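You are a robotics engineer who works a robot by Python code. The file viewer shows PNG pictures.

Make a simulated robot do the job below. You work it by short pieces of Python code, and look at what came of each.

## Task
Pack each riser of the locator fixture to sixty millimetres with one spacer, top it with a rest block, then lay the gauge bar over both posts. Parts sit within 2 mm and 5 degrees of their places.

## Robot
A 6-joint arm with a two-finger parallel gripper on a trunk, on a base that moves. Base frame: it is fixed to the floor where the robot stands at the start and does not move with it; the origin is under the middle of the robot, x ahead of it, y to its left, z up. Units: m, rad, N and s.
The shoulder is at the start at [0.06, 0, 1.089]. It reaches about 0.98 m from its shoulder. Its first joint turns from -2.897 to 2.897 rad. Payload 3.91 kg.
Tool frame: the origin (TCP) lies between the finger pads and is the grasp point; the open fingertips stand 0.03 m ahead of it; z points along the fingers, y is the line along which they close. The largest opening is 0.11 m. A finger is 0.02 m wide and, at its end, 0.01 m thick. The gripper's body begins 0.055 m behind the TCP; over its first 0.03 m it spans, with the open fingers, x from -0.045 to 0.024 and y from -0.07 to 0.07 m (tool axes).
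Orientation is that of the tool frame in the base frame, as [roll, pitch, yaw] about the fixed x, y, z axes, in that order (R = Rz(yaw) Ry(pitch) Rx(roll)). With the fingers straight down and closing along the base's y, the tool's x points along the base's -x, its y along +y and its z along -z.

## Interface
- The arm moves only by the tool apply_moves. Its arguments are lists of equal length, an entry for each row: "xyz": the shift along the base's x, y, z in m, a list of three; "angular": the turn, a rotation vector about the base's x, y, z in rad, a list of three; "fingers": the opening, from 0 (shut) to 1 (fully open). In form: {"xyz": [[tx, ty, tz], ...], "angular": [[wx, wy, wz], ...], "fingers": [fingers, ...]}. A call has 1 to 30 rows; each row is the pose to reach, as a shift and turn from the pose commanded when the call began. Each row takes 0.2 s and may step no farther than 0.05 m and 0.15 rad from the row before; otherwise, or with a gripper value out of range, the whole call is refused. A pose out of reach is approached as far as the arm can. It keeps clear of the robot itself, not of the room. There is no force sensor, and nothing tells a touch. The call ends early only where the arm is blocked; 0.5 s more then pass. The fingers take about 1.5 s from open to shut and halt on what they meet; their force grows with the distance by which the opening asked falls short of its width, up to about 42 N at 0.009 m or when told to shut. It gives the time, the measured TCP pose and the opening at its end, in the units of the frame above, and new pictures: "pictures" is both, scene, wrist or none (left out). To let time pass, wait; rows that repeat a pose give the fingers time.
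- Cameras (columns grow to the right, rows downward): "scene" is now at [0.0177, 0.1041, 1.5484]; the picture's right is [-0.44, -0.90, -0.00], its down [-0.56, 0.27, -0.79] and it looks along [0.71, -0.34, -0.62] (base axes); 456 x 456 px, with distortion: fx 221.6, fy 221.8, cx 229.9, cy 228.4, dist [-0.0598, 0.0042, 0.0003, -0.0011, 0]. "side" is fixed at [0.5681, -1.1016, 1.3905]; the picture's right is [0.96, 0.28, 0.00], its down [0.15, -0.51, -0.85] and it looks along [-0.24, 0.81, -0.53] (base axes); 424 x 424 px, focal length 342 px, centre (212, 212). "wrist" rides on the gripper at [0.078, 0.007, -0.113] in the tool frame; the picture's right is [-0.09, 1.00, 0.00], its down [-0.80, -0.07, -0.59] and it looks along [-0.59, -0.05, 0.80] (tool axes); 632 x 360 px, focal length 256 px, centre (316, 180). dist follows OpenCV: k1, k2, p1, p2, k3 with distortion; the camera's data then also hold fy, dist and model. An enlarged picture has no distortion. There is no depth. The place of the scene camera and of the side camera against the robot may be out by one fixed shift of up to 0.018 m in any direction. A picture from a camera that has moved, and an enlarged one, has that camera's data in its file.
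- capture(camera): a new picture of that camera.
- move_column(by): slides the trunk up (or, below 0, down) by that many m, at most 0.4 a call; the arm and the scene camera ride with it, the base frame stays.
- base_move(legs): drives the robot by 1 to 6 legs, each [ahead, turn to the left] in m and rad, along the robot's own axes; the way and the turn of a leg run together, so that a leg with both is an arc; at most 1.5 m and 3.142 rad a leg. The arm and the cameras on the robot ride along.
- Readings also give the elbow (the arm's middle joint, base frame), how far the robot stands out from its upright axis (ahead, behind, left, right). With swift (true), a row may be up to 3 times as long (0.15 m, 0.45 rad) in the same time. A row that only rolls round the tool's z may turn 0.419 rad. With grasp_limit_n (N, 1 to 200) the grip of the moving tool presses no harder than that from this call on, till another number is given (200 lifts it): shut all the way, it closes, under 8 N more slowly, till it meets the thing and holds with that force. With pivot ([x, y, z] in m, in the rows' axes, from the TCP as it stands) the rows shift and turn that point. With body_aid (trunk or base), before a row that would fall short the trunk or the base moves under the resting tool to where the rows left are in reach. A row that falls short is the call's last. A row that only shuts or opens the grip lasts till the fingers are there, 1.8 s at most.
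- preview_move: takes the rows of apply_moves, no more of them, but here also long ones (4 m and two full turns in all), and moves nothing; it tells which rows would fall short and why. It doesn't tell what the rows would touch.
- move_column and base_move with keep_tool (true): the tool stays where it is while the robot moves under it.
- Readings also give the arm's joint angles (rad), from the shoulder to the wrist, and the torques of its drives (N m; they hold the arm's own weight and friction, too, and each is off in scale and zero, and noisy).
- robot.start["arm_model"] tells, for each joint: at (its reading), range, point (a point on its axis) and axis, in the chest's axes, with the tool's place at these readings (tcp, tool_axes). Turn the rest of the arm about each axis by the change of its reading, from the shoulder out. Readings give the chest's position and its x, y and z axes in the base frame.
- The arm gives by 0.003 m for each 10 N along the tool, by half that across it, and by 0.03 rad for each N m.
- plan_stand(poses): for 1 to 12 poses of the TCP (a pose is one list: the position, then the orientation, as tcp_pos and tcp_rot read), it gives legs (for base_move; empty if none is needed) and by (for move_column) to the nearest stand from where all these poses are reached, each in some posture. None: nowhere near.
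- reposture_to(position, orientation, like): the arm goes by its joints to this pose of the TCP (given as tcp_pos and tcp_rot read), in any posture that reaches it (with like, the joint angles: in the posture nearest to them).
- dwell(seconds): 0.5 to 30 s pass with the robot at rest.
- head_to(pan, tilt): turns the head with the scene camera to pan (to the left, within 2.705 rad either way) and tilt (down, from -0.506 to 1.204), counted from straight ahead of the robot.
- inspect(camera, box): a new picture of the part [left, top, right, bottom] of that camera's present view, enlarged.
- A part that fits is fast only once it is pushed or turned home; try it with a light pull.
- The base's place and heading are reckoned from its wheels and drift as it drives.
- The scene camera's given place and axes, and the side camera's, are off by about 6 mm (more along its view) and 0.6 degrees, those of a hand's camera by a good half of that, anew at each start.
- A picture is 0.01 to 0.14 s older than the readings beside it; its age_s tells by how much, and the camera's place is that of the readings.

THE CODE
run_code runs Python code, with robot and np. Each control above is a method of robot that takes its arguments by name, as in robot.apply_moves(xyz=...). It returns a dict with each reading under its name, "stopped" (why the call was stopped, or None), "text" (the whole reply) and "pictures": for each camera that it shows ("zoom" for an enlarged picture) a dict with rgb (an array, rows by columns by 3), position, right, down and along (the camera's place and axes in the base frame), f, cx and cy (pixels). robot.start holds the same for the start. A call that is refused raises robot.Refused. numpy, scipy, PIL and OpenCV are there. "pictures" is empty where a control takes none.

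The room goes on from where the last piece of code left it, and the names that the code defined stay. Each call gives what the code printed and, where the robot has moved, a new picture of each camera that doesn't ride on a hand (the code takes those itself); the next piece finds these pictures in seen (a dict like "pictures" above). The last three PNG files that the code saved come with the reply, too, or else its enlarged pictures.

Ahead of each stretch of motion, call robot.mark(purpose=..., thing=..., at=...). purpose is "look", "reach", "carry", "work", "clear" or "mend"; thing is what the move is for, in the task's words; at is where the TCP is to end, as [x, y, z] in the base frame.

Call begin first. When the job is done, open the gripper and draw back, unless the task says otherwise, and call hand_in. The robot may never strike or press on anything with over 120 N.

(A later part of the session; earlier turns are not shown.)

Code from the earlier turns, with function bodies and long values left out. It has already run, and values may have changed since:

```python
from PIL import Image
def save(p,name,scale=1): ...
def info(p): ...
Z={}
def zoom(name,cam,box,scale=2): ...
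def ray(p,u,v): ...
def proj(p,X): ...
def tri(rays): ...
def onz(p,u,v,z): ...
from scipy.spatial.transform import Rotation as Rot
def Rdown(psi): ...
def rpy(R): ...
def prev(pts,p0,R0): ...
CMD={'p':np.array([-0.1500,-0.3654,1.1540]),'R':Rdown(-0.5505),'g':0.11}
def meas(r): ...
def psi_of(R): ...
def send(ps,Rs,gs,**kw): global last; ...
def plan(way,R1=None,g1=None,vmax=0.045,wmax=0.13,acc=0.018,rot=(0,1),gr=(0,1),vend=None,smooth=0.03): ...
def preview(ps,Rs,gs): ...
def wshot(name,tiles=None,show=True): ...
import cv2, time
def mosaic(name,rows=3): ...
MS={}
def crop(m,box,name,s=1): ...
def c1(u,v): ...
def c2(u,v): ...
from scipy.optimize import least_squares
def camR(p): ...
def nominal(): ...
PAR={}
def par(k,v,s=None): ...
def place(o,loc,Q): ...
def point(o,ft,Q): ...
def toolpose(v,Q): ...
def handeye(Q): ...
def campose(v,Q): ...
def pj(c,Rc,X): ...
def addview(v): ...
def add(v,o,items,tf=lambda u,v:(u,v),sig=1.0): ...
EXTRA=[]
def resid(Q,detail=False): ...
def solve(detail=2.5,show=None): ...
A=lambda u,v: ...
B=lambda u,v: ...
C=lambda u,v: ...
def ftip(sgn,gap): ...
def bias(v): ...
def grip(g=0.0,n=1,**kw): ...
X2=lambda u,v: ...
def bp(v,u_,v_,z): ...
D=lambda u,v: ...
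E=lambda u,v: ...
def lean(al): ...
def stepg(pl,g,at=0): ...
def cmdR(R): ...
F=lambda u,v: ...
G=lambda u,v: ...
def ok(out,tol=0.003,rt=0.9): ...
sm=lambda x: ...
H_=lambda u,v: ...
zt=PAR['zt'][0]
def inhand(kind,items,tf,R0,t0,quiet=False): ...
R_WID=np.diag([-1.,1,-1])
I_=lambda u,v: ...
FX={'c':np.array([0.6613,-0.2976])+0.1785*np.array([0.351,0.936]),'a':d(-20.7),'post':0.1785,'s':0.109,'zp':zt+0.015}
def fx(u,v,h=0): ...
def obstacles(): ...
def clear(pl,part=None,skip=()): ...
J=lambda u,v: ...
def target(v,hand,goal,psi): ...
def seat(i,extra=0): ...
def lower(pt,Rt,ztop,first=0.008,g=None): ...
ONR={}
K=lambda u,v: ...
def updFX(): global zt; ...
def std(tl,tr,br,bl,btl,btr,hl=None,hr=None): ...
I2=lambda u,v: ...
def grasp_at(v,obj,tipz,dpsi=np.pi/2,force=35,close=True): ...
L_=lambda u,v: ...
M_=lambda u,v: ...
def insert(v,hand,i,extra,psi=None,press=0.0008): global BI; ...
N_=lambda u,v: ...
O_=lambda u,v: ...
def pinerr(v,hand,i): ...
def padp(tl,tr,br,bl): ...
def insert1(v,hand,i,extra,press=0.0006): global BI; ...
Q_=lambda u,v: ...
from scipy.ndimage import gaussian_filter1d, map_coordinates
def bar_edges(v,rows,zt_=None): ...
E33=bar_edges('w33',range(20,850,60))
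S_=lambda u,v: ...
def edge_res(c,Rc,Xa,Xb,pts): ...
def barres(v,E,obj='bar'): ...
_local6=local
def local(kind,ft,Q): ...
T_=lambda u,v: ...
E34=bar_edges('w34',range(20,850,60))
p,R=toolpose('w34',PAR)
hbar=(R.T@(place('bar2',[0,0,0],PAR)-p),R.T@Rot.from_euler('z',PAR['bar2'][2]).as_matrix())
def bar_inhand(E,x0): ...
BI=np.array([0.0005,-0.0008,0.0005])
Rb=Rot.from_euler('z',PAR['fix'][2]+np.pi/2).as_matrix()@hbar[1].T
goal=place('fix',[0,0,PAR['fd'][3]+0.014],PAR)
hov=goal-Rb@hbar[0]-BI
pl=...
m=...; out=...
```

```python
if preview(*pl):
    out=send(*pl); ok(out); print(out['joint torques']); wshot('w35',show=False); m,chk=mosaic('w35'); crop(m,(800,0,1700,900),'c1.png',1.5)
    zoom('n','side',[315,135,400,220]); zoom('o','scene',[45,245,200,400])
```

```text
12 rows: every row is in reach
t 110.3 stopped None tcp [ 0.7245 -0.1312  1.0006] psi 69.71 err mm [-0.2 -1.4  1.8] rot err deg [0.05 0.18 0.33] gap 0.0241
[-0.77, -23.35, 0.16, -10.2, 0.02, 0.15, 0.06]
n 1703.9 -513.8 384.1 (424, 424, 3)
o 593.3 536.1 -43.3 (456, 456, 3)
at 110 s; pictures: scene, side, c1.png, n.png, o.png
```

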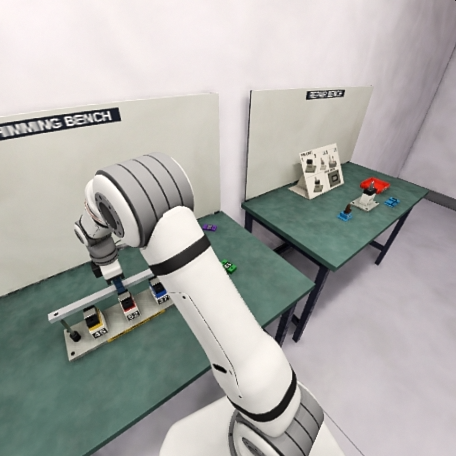

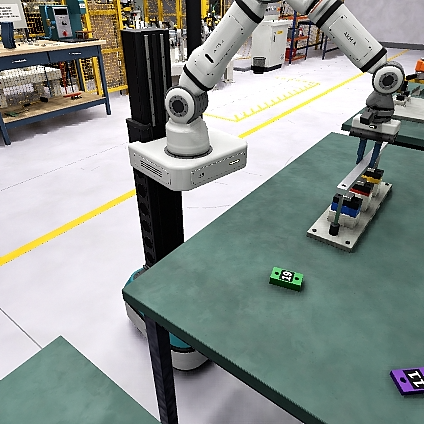

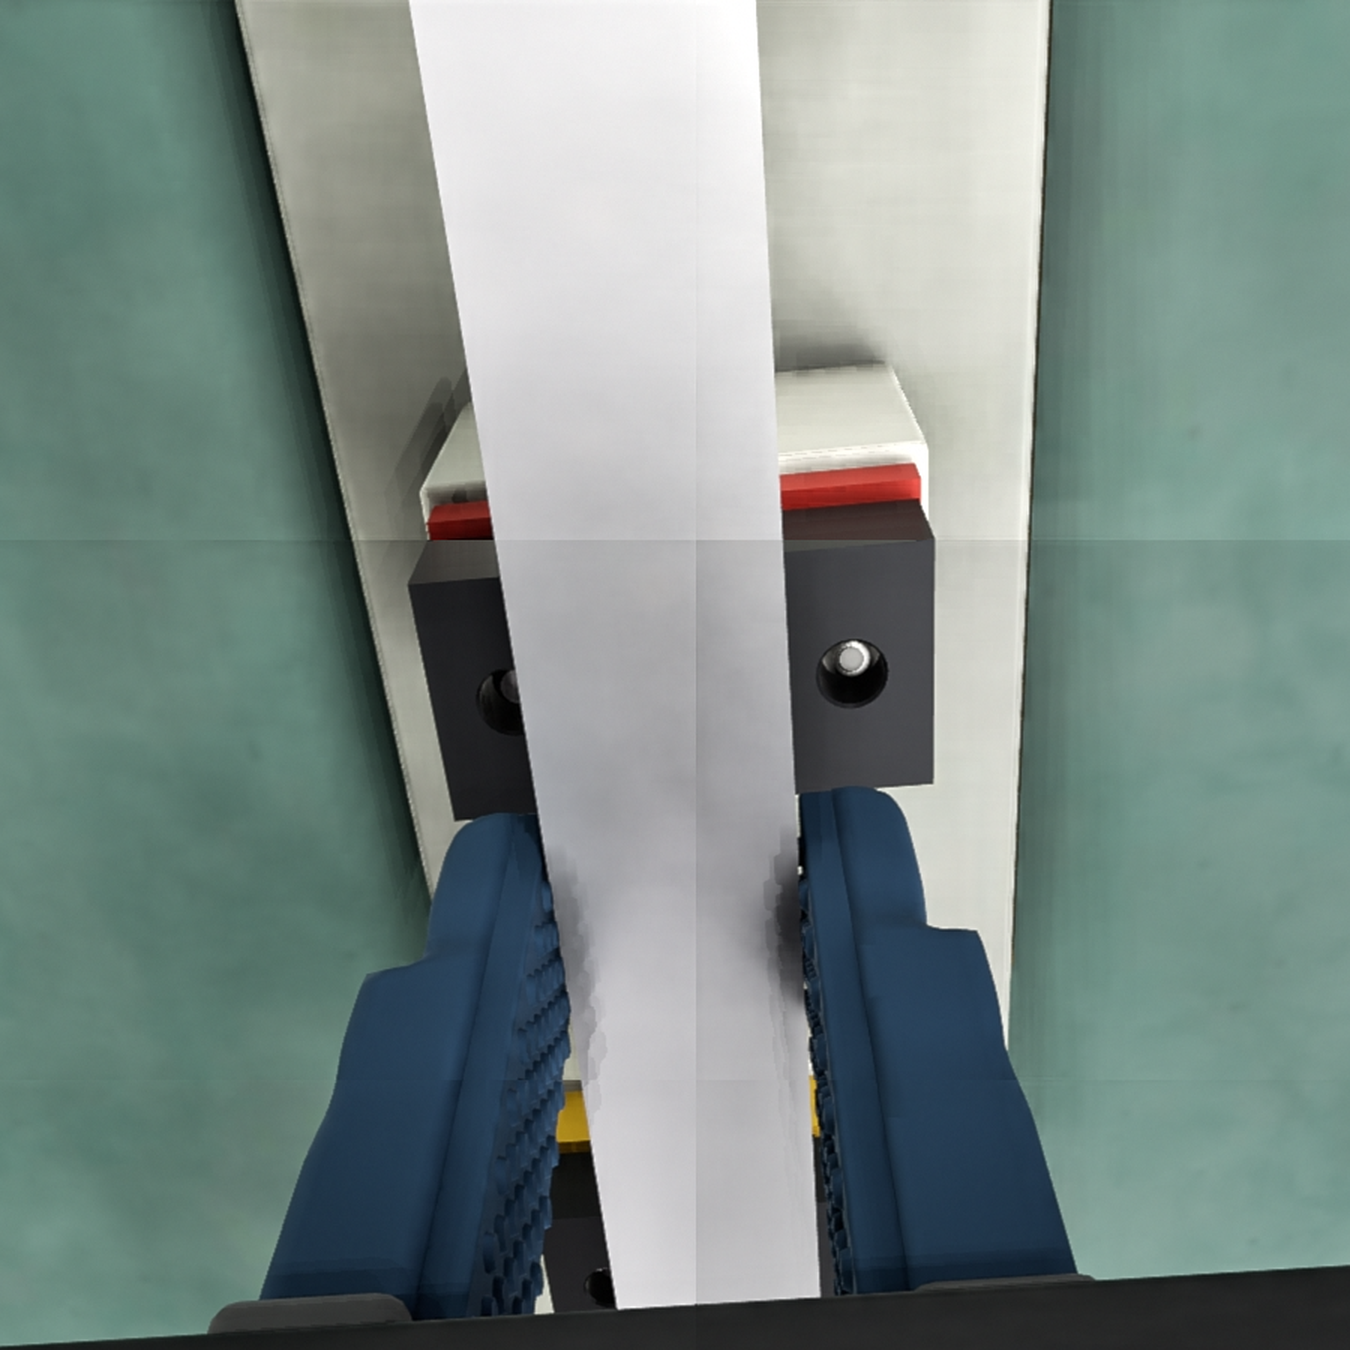

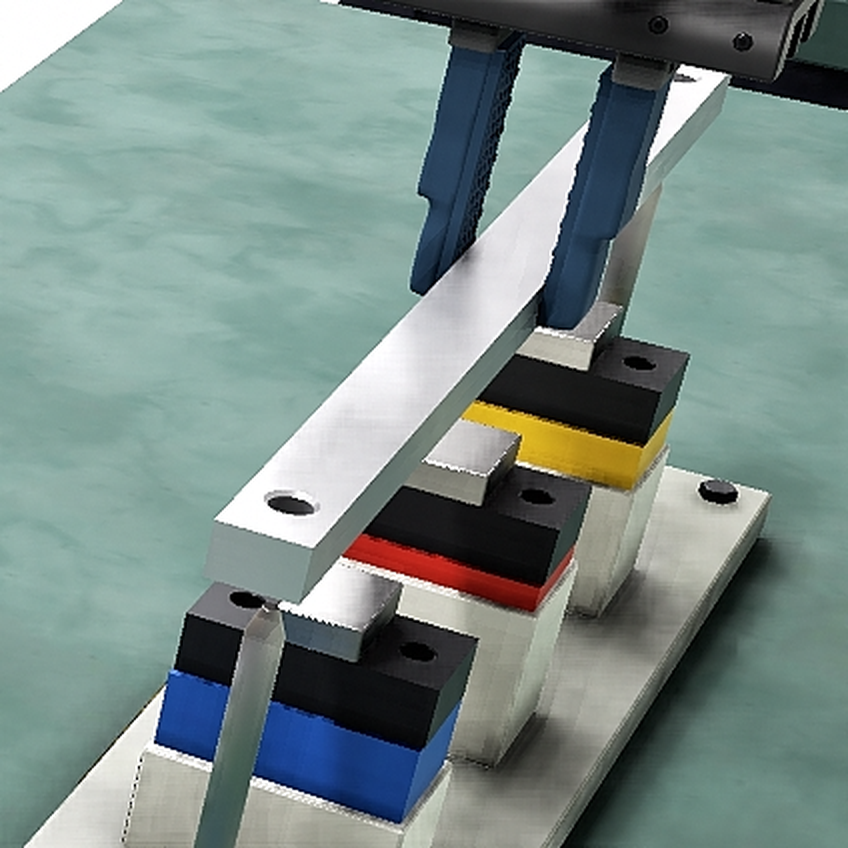

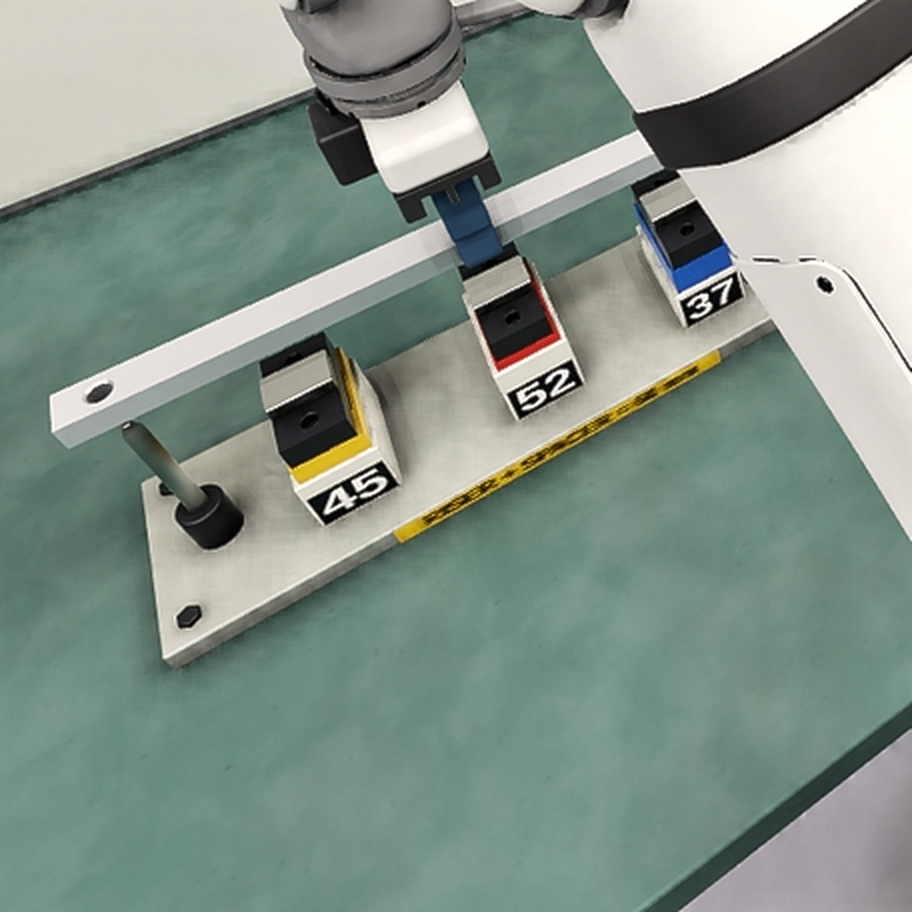

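```python
par('pw',[0.06,0.06],0.01)
def plate_edges(v,rows):
    g=MS[v]['rgb'].astype(float).mean(2); c,Rc=campose(v,PAR); out=[]
    for y in rows:
        r=gaussian_filter1d(g[y-2:y+3].mean(0),1.0); gr_=np.gradient(r); row=[y+0.5]
        for su,s in((1,1),(-1,-1)):
            a_,b_=[pj(c,Rc,place('fix',[su*0.06,(toolpose(v,PAR)[0][:2]-PAR['fix'][:2])@np.array([-np.sin(FX['a']),np.cos(FX['a'])])+w,0.016],PAR)) for w in(-0.06,0.06)]
            x=int(a_[0]+(b_[0]-a_[0])*(y-a_[1])/(b_[1]-a_[1])); i=x-14+np.argmax(s*gr_[x-14:x+15]); y0,y1,y2=(s*gr_)[i-1:i+2]; row.append(i+0.5*(y0-y2)/(y0-2*y1+y2)+0.5)
        out.append(row)
    return np.array(out)
def plateres(v,E):
    v0=(toolpose(v,PAR)[0][:2]-PAR['fix'][:2])@np.array([-np.sin(FX['a']),np.cos(FX['a'])])
    def f(Q):
        c,Rc=campose(v,Q)
        return np.concatenate([edge_res(c,Rc,*[place('fix',[su*Q['pw'][k],v0+w,0.016],Q) for w in(-0.06,0.06)],E[:,[k+1,0]]) for k,su in enumerate((1,-1))])/0.8
    return f
add('w35','fix',[(('pin',0,-1),(851,658))],L_)
add('w35','fix',[(('rt',0,1,-1),(420,490)),(('rt',0,-1,-1),(928,441)),(('rb',0,-1,-1),(890,364))],L_,2.)
add('w35','redP',[(('b',-1,-1),(915,463)),(('t',-1,-1),(921,478)),(('b',1,-1),(433,507)),(('t',1,-1),(426,523))],L_,2.)
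ONR['k1P']=('k1',0,0.008); par('k1P',[*seat(0)[:2],PAR['fix'][2]],np.array([0.0005,0.0005,0.015]))
add('w35','k1P',std((408,585),(935,539),(932.5,783),(455,820),None,None,None,(852,674)),L_)
for v in('w15','w19','w23','w27','w31','w35'):
    E=plate_edges(v,[15,150,290,430]); EXTRA.append(plateres(v,E))
solve(show=['zt','fix','fd','pw','k1P','v_w35'],detail=5); updFX()
for f in EXTRA[-6:]: print((f(PAR)*0.8).round(1))
E35=bar_edges('w35',[20,80,140,260,320,380,440,500,560,780,840]); print(E35.round(1)); 
E34c=E34[np.arange(len(E34))!=10]; xb0=bar_inhand(E34c,hbar[0][0]); xb=bar_inhand(E35,hbar[0][0])
p,R=toolpose('w34',PAR); hbar0=(R.T@(place('bar2',[0,0,0],PAR)-p),R.T@Rot.from_euler('z',PAR['bar2'][2]).as_matrix())
hbar=(hbar0[0]+np.array([0,*(xb-xb0)[:2]]),Rot.from_rotvec([0,*(xb-xb0)[2:]]).as_matrix()@hbar0[1])
p,R=toolpose('w35',PAR); Rf=Rot.from_euler('z',PAR['fix'][2]).as_matrix()
print('bias',(bias('w35')[0]*1e3).round(2),np.degrees(bias('w35')[1]).round(2))
for sg,cam,hole_px,post_px in((-1,'n',(292,503),(268,606)),(1,'o',(97,392),(127,425))):
    hb_=p+R@(hbar[0]+hbar[1]@np.array([sg*0.18,0,0])); ht=p+R@(hbar[0]+hbar[1]@np.array([sg*0.18,0,0.016])); po=point('fix',('post',sg),PAR)
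    print('post-hole (u,v,z) mm',(Rf.T@(po-hb_)*1e3).round(2),' px offset predicted',((proj(Z[cam],ht)-proj(Z[cam],po))*2).round(1),'seen',np.subtract(hole_px,post_px))
```

```text
rms 0.62
w33 fix ('rt', 0, -1, 1) [-7.   3.8]
w33 fix ('rt', 1, 1, -1) [-5.4  0.8]
zt [819.72] +- [0.43]
fix [ 725.17 -130.46 -360.77] +- [0.16 0.17 0.66]
fd [109.98 179.89  89.05 131.96  16.19] +- [0.11 0.16 0.24 0.29 0.21]
pw [59.59 59.75] +- [0.11 0.09]
k1P [ 725.47 -130.25 -358.04] +- [0.19 0.21 3.05]
v_w35 [ 0.28  0.7  -1.19 -0.13  0.06 -5.1 ] +- [0.2  0.23 0.3  1.29 1.1  1.54]
[-0.2 -0.  -0.  -0.6  0.1  0.2  0.2  0.3]
[ 0.1 -0.  -0.1 -0.1 -0.  -0.  -0.   0.2]
[-0.  -0.   0.2  0.   0.   0.  -0.1  0. ]
[-0.   0.1  0.   0.  -0.1 -0.1  0.1  0.2]
[-0.2 -0.1 -0.2 -0.4  0.   0.  -0.1  0.2]
[ 1.2  0.7  0.3 -0.6  0.3  0.1 -0.8 -1.1]
[[  20.5 1075.7 1304.9]
 [  80.5 1085.2 1307.8]
 [ 140.5 1094.8 1310.7]
 [ 260.5 1113.8 1316.7]
 [ 320.5 1123.7 1320. ]
 [ 380.5 1133.  1323. ]
 [ 440.5 1142.5 1325.9]
 [ 500.5 1152.  1328.8]
 [ 560.5 1161.5 1332.1]
 [ 780.5 1196.5 1342.9]
 [ 840.5 1206.3 1345.9]]
bar y,z mm [ 0.13 33.91] pitch,yaw deg [0.19 0.07] res 0.13
bar y,z mm [ 0.14 33.85] pitch,yaw deg [-0.19  0.03] res 0.25
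bias [ 0.06 -0.69  0.62] [0.04 0.18 0.04]
post-hole (u,v,z) mm [  0.38   0.14 -12.95]  px offset predicted [  20.9 -100.2] seen [  24 -103]
post-hole (u,v,z) mm [  0.72  -0.06 -15.18]  px offset predicted [-30.1 -30.9] seen [-30 -33]
at 110 s; pictures: none, as the robot has not moved
```

```python
BI=bias('w35')[0]
zseat=PAR['fd'][4]+0.060+0.028
pt=CMD['p']+Rf@np.array([0.0005,0,0]); pt[2]=zt+zseat+hbar[0][2]-BI[2]
Rt=Rot.from_rotvec(Rf@np.radians([0.12,0,0])).as_matrix()@CMD['R']
eng=PAR['fd'][3]-zseat; print(pt-CMD['p'],eng)
z0=CMD['p'][2]; z1=pt[2]+eng-0.012
fr=[0.1,0.3,0.5,0.68,0.85,1.0]
ps=[np.array([*(CMD['p']+(pt-CMD['p'])*min(1,f_*2.5))[:2],z0+(z1-z0)*f_]) for f_ in fr]
out=send(ps,[Rt]*6,[0.0]*6); ok(out); print(out['joint torques'])
wshot('w36',show=False); m,chk=mosaic('w36'); E36=bar_edges('w36',[20,80,140,260,320,380,440,500,560,780,840]); bar_inhand(E36,hbar[0][0])
zoom('n','side',[315,140,400,225]); zoom('o','scene',[45,280,135,370])
```

```text
[ 0.00046781 -0.0001765  -0.04183094] 0.02776500567532318
t 111.9 stopped None tcp [ 0.7267 -0.1306  0.9729] psi 69.53 err mm [ 1.5 -0.6  0.2] rot err deg [0.02 0.45 0.16] gap 0.0241
[-0.64, -23.71, 0.21, -10.78, -0.11, -0.34, -0.05]
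bar y,z mm [ 0.19 33.54] pitch,yaw deg [-0.39  0.01] res 4.74
n 1703.9 -513.8 359.2 (424, 424, 3)
o 995.2 887.6 -229.5 (456, 456, 3)
at 112 s; pictures: scene, side, n.png, o.png
```

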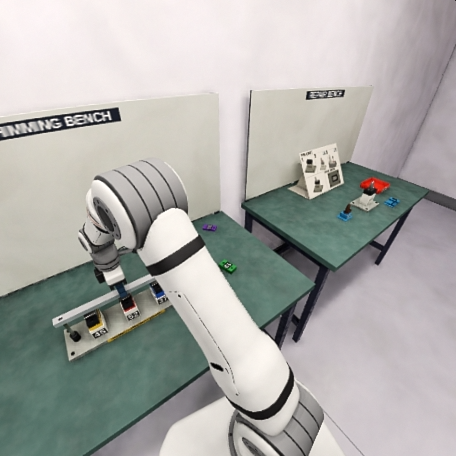

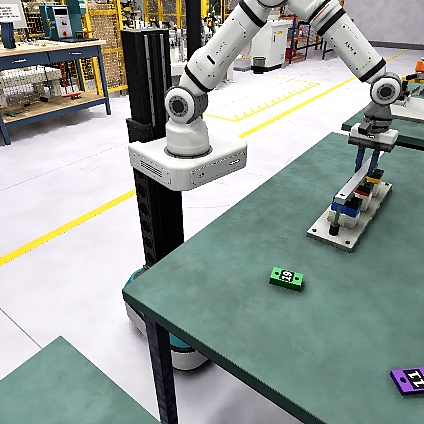

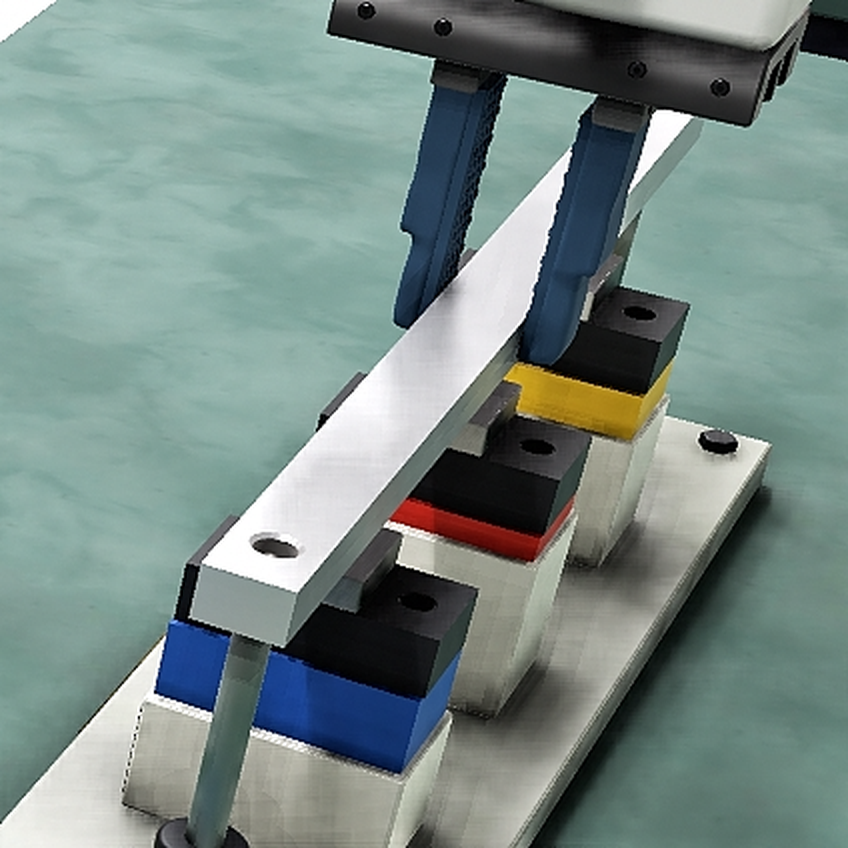

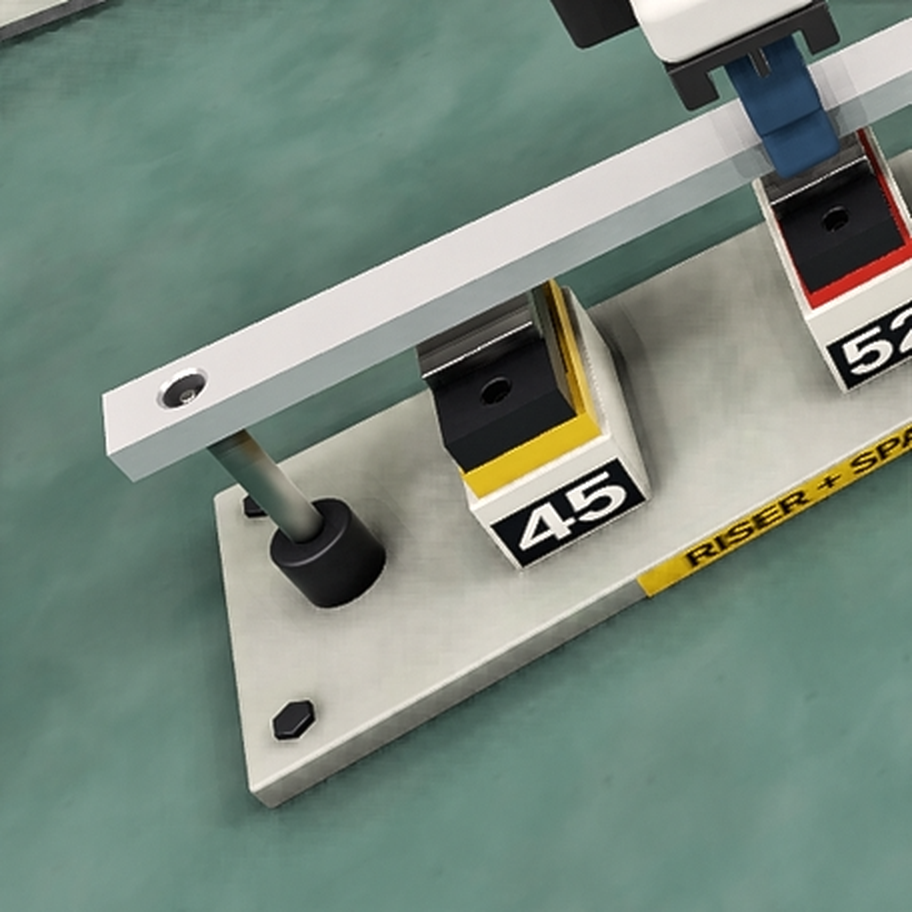

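```python
tg=pt-[0,0,0.0004]
out=send(*plan([tg],acc=0.005,vend=0.002,vmax=0.007)); print(out['joint torques'])
if ok(out,0.0035,0.9):
    robot.mark(purpose='clear',thing='gauge bar',at=(tg+[-0.06,0.02,0.14]).tolist()); grip(0.07)
wshot('w37'); zoom('n','side',[315,140,400,225]); zoom('o','scene',[45,280,135,370])
```

```text
t 113.1 stopped None tcp [ 0.7272 -0.1307  0.9583] psi 69.42 err mm [ 2.  -0.7  1.7] rot err deg [-0.05  0.1   0.05] gap 0.0241
[-0.84, -23.31, 0.18, -9.72, -0.26, -0.02, 0.05]
t 114.0 stopped None tcp [ 0.7265 -0.131   0.9564] psi 69.42 err mm [ 1.3 -1.  -0.2] rot err deg [-0.05  0.1   0.05] gap 0.0703
n 1703.9 -513.8 359.2 (424, 424, 3)
o 995.2 887.6 -229.5 (456, 456, 3)
at 114 s; pictures: scene, side, w37.png, n.png, o.png
```

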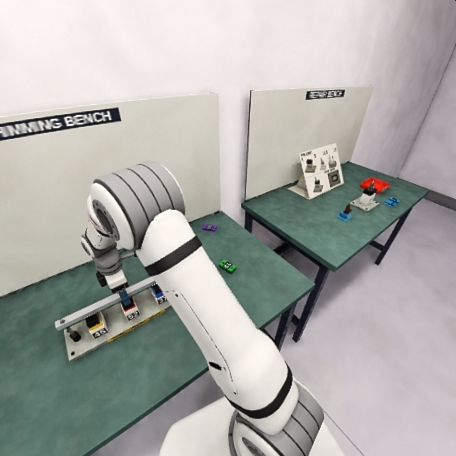

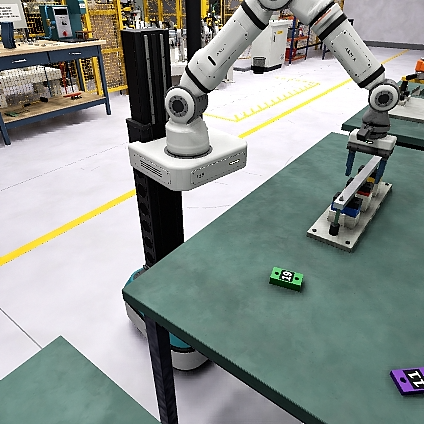

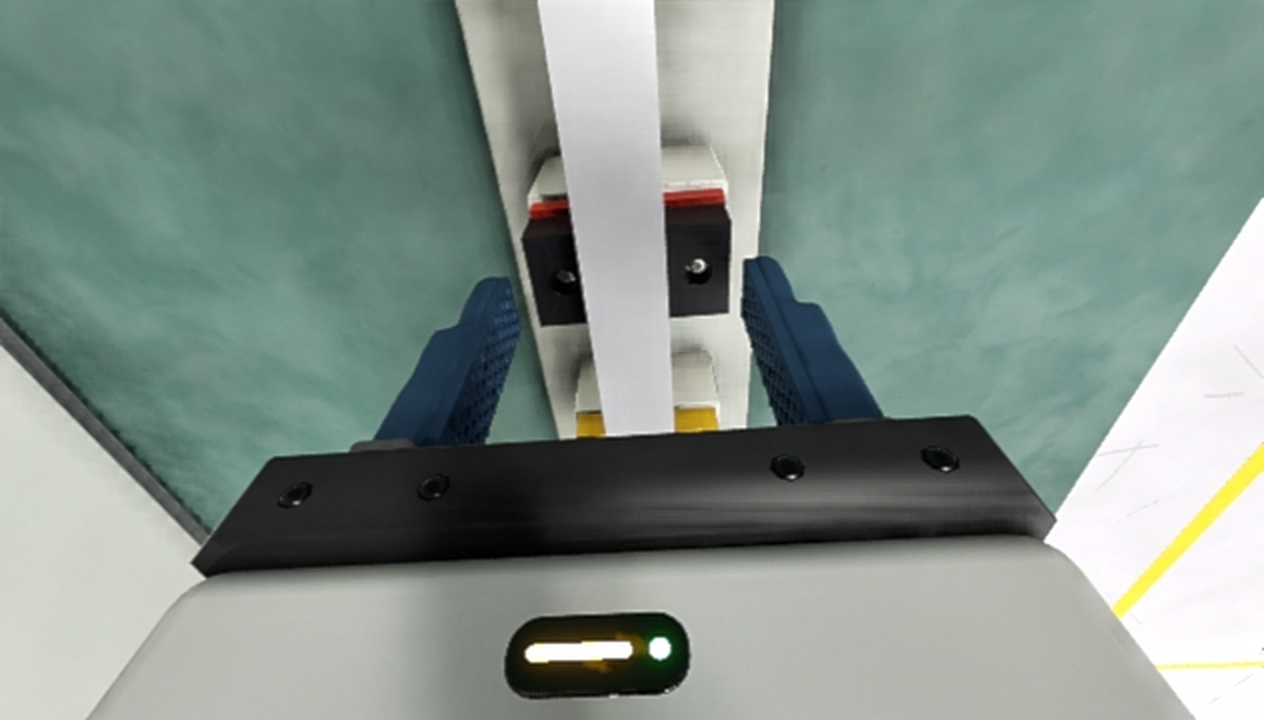

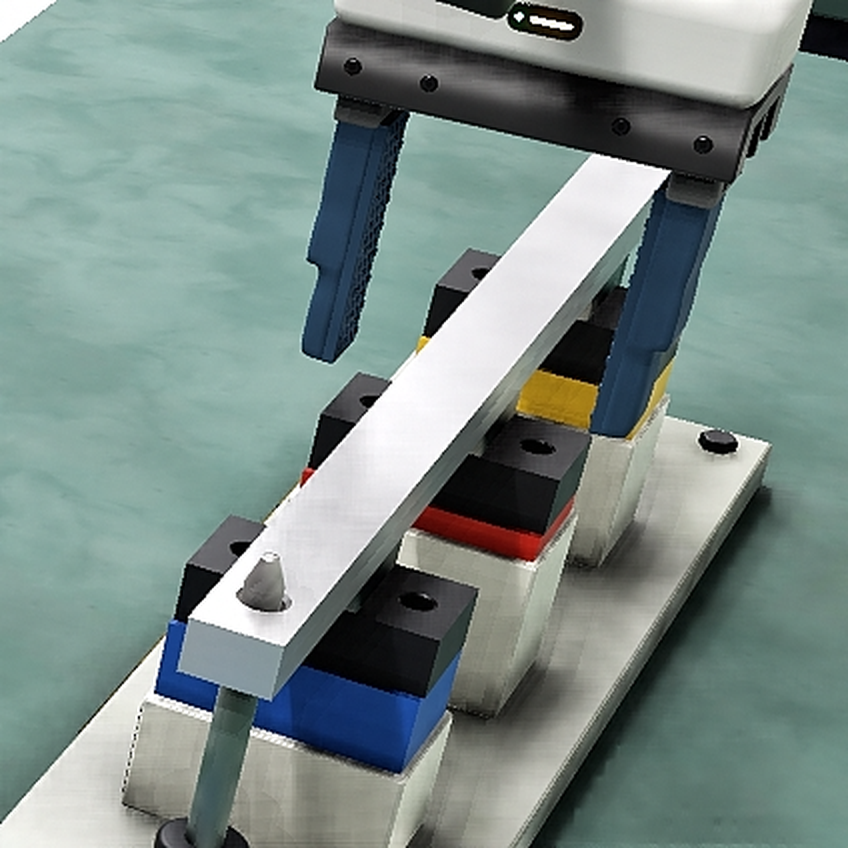

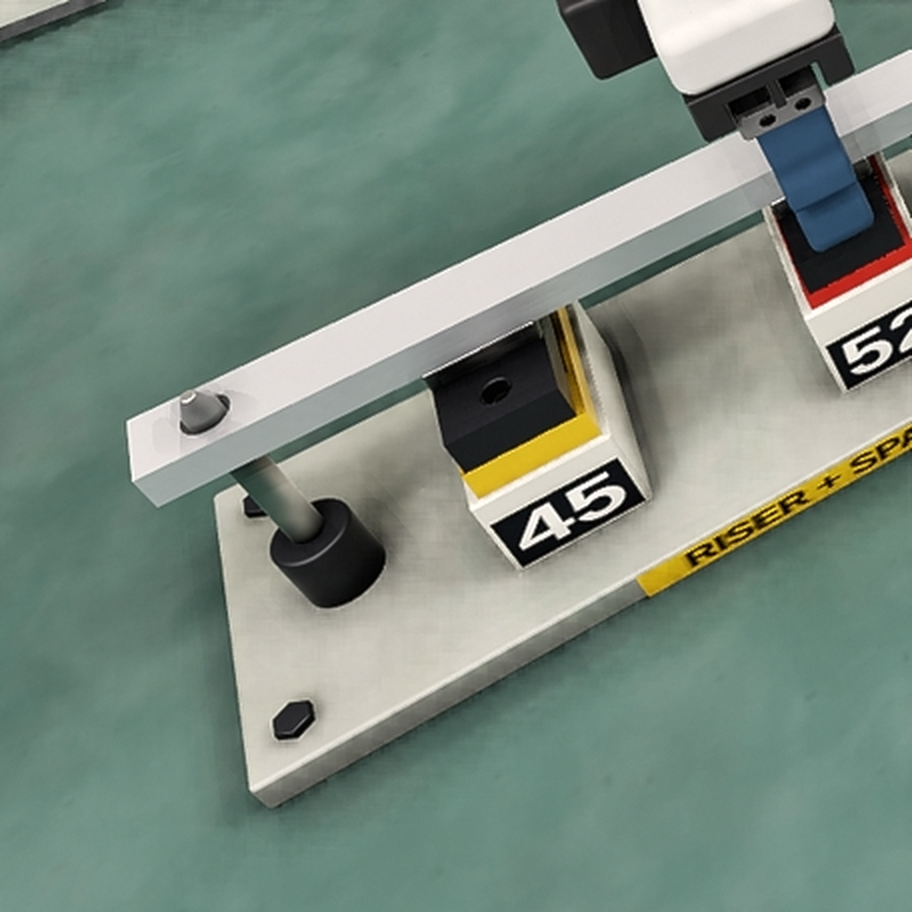

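```python
end=np.array([0.55,-0.27,1.09])
robot.mark(purpose='clear',thing='gauge bar',at=end.tolist())
pl=stepg(plan([CMD['p']+[0,0,0.085],end],smooth=0.035),0.11,at=3)
if preview(*pl):
    out=send(*pl)
zoom('n','side',[305,140,400,250]); zoom('o','scene',[50,255,200,375]); wshot('w38')
```

```text
10 rows: every row is in reach
t 116.6 stopped None tcp [ 0.5505 -0.2717  1.0898] psi 69.42 err mm [ 0.5 -1.7 -0.2] rot err deg [-0.07  0.04  0.05] gap 0.1101
n 1316.7 -329.6 277.5 (424, 424, 3)
o 622.6 540.0 -29.6 (456, 456, 3)
at 117 s; pictures: scene, side, n.png, o.png, w38.png
```

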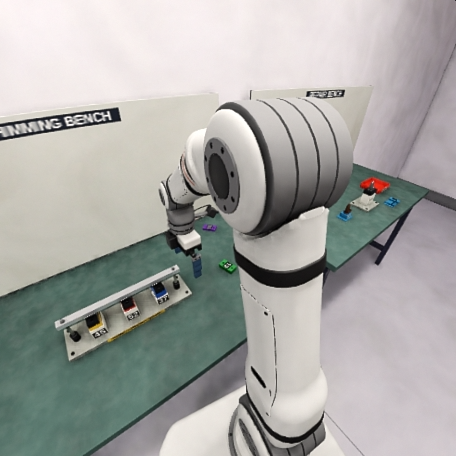

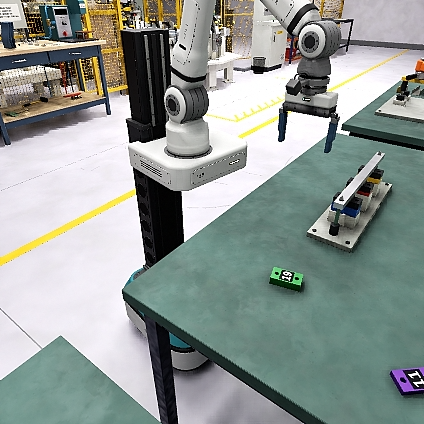

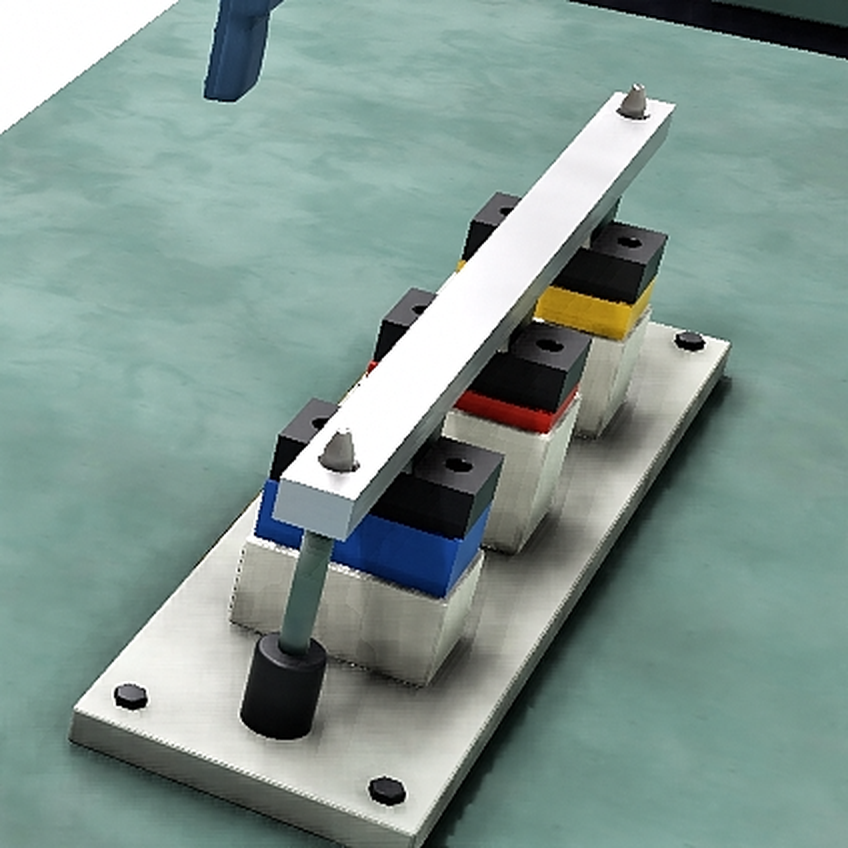

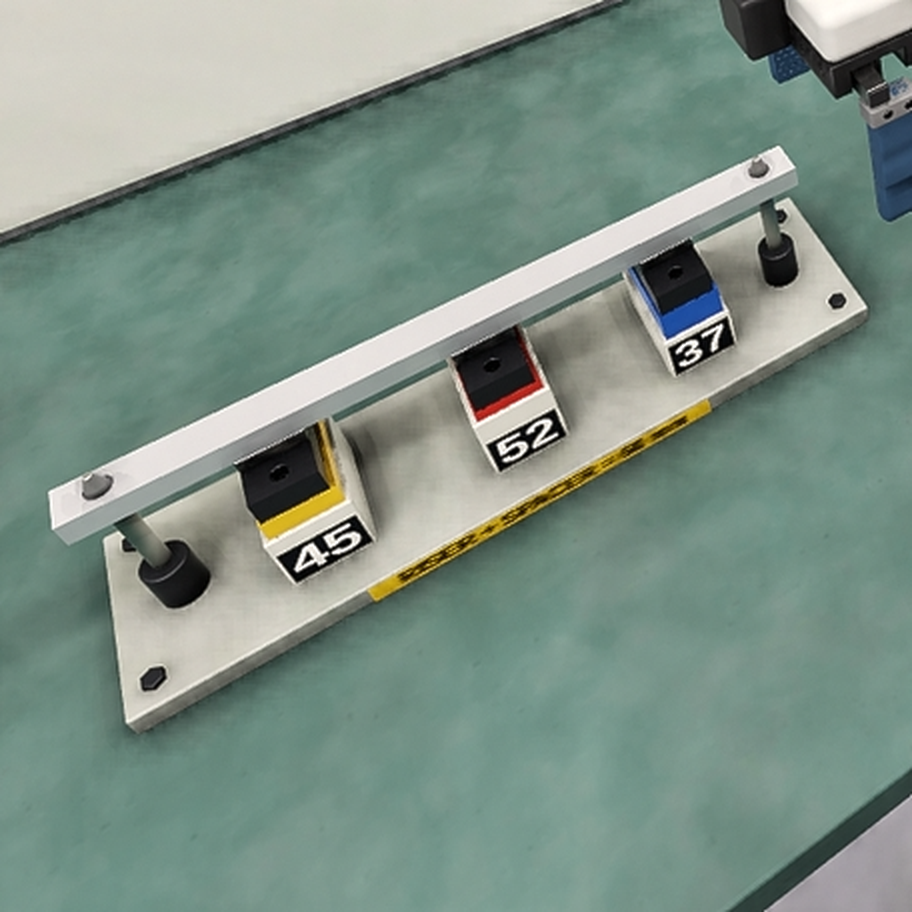

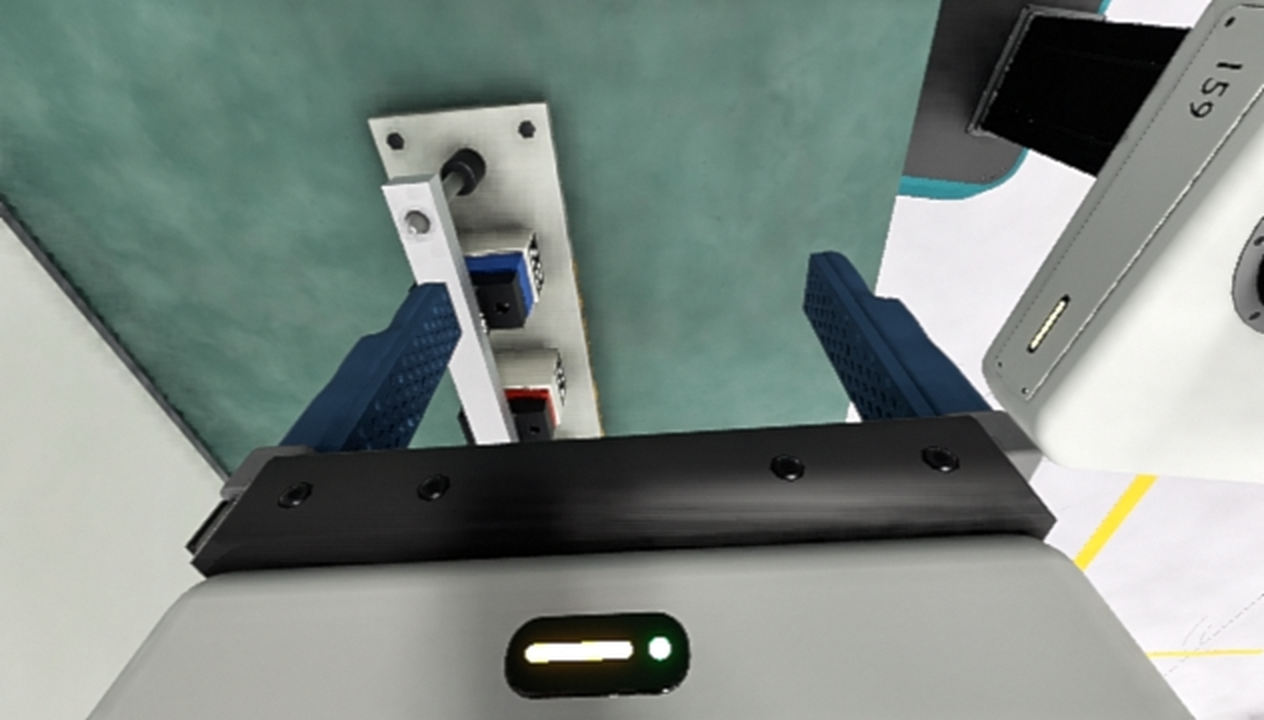

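```python
m,chk=mosaic('w38')
add('w38','fix',[(('bolt',1,-1),(394.5,141.5)),(('bolt',-1,-1),(527.5,129.5))],X2,1.5)
solve(show=['fix'],detail=9)
c,Rc=campose('w38',PAR); img=cv2.resize(m['rgb'][180:900,700:1260],None,fx=2,fy=2,interpolation=cv2.INTER_CUBIC)
def dot(loc):
    q=(pj(c,Rc,place('fix',loc,PAR))-[700,180])*2; cv2.circle(img,(int(q[0]),int(q[1])),3,(255,0,255),-1)
for su in(-1,1):
    dot([su*0.012,-0.2,0.120]); dot([su*0.012,-0.2,0.104]); dot([su*0.012,-0.12,0.120])
dot([0,-0.18,0.132])
for i in(-1,0):
    for sv in(-1,1): dot([-0.034,i*0.11+sv*0.017,0.094]); dot([-0.034,i*0.11+sv*0.019,0.076])
Image.fromarray(img).save('final.png')
```

```text
rms 0.62
fix [ 725.19 -130.45 -360.74] +- [0.16 0.17 0.65]
at 117 s; pictures: final.png
```

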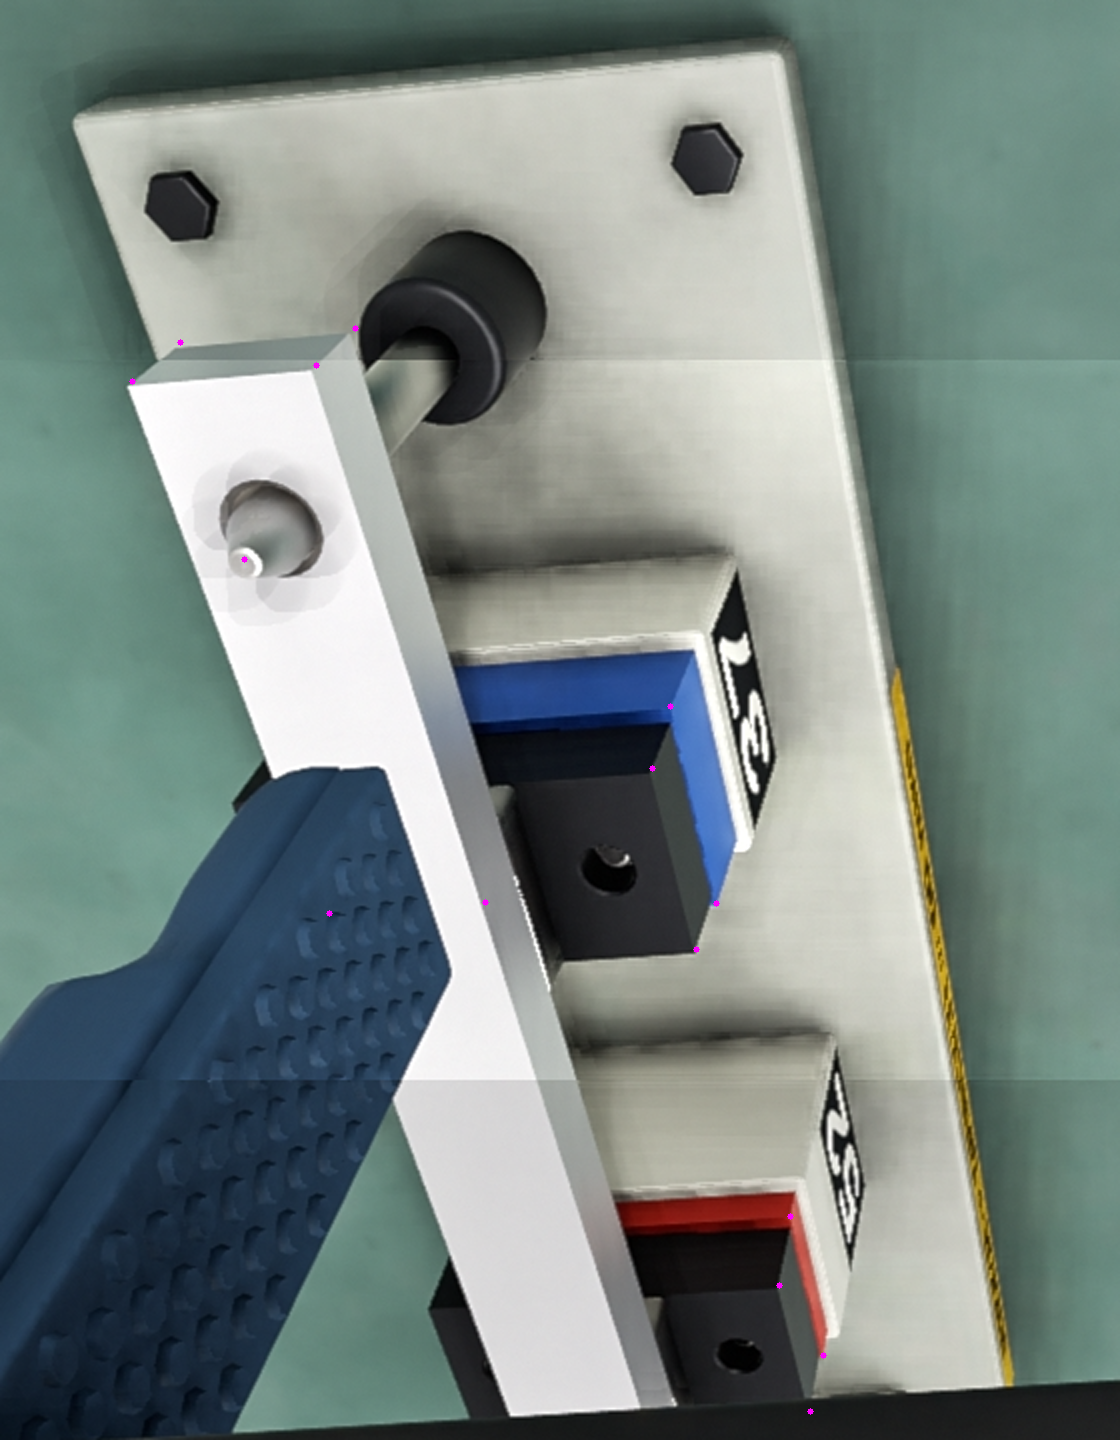

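Request:
hand_in()

```text
Handed in.
```

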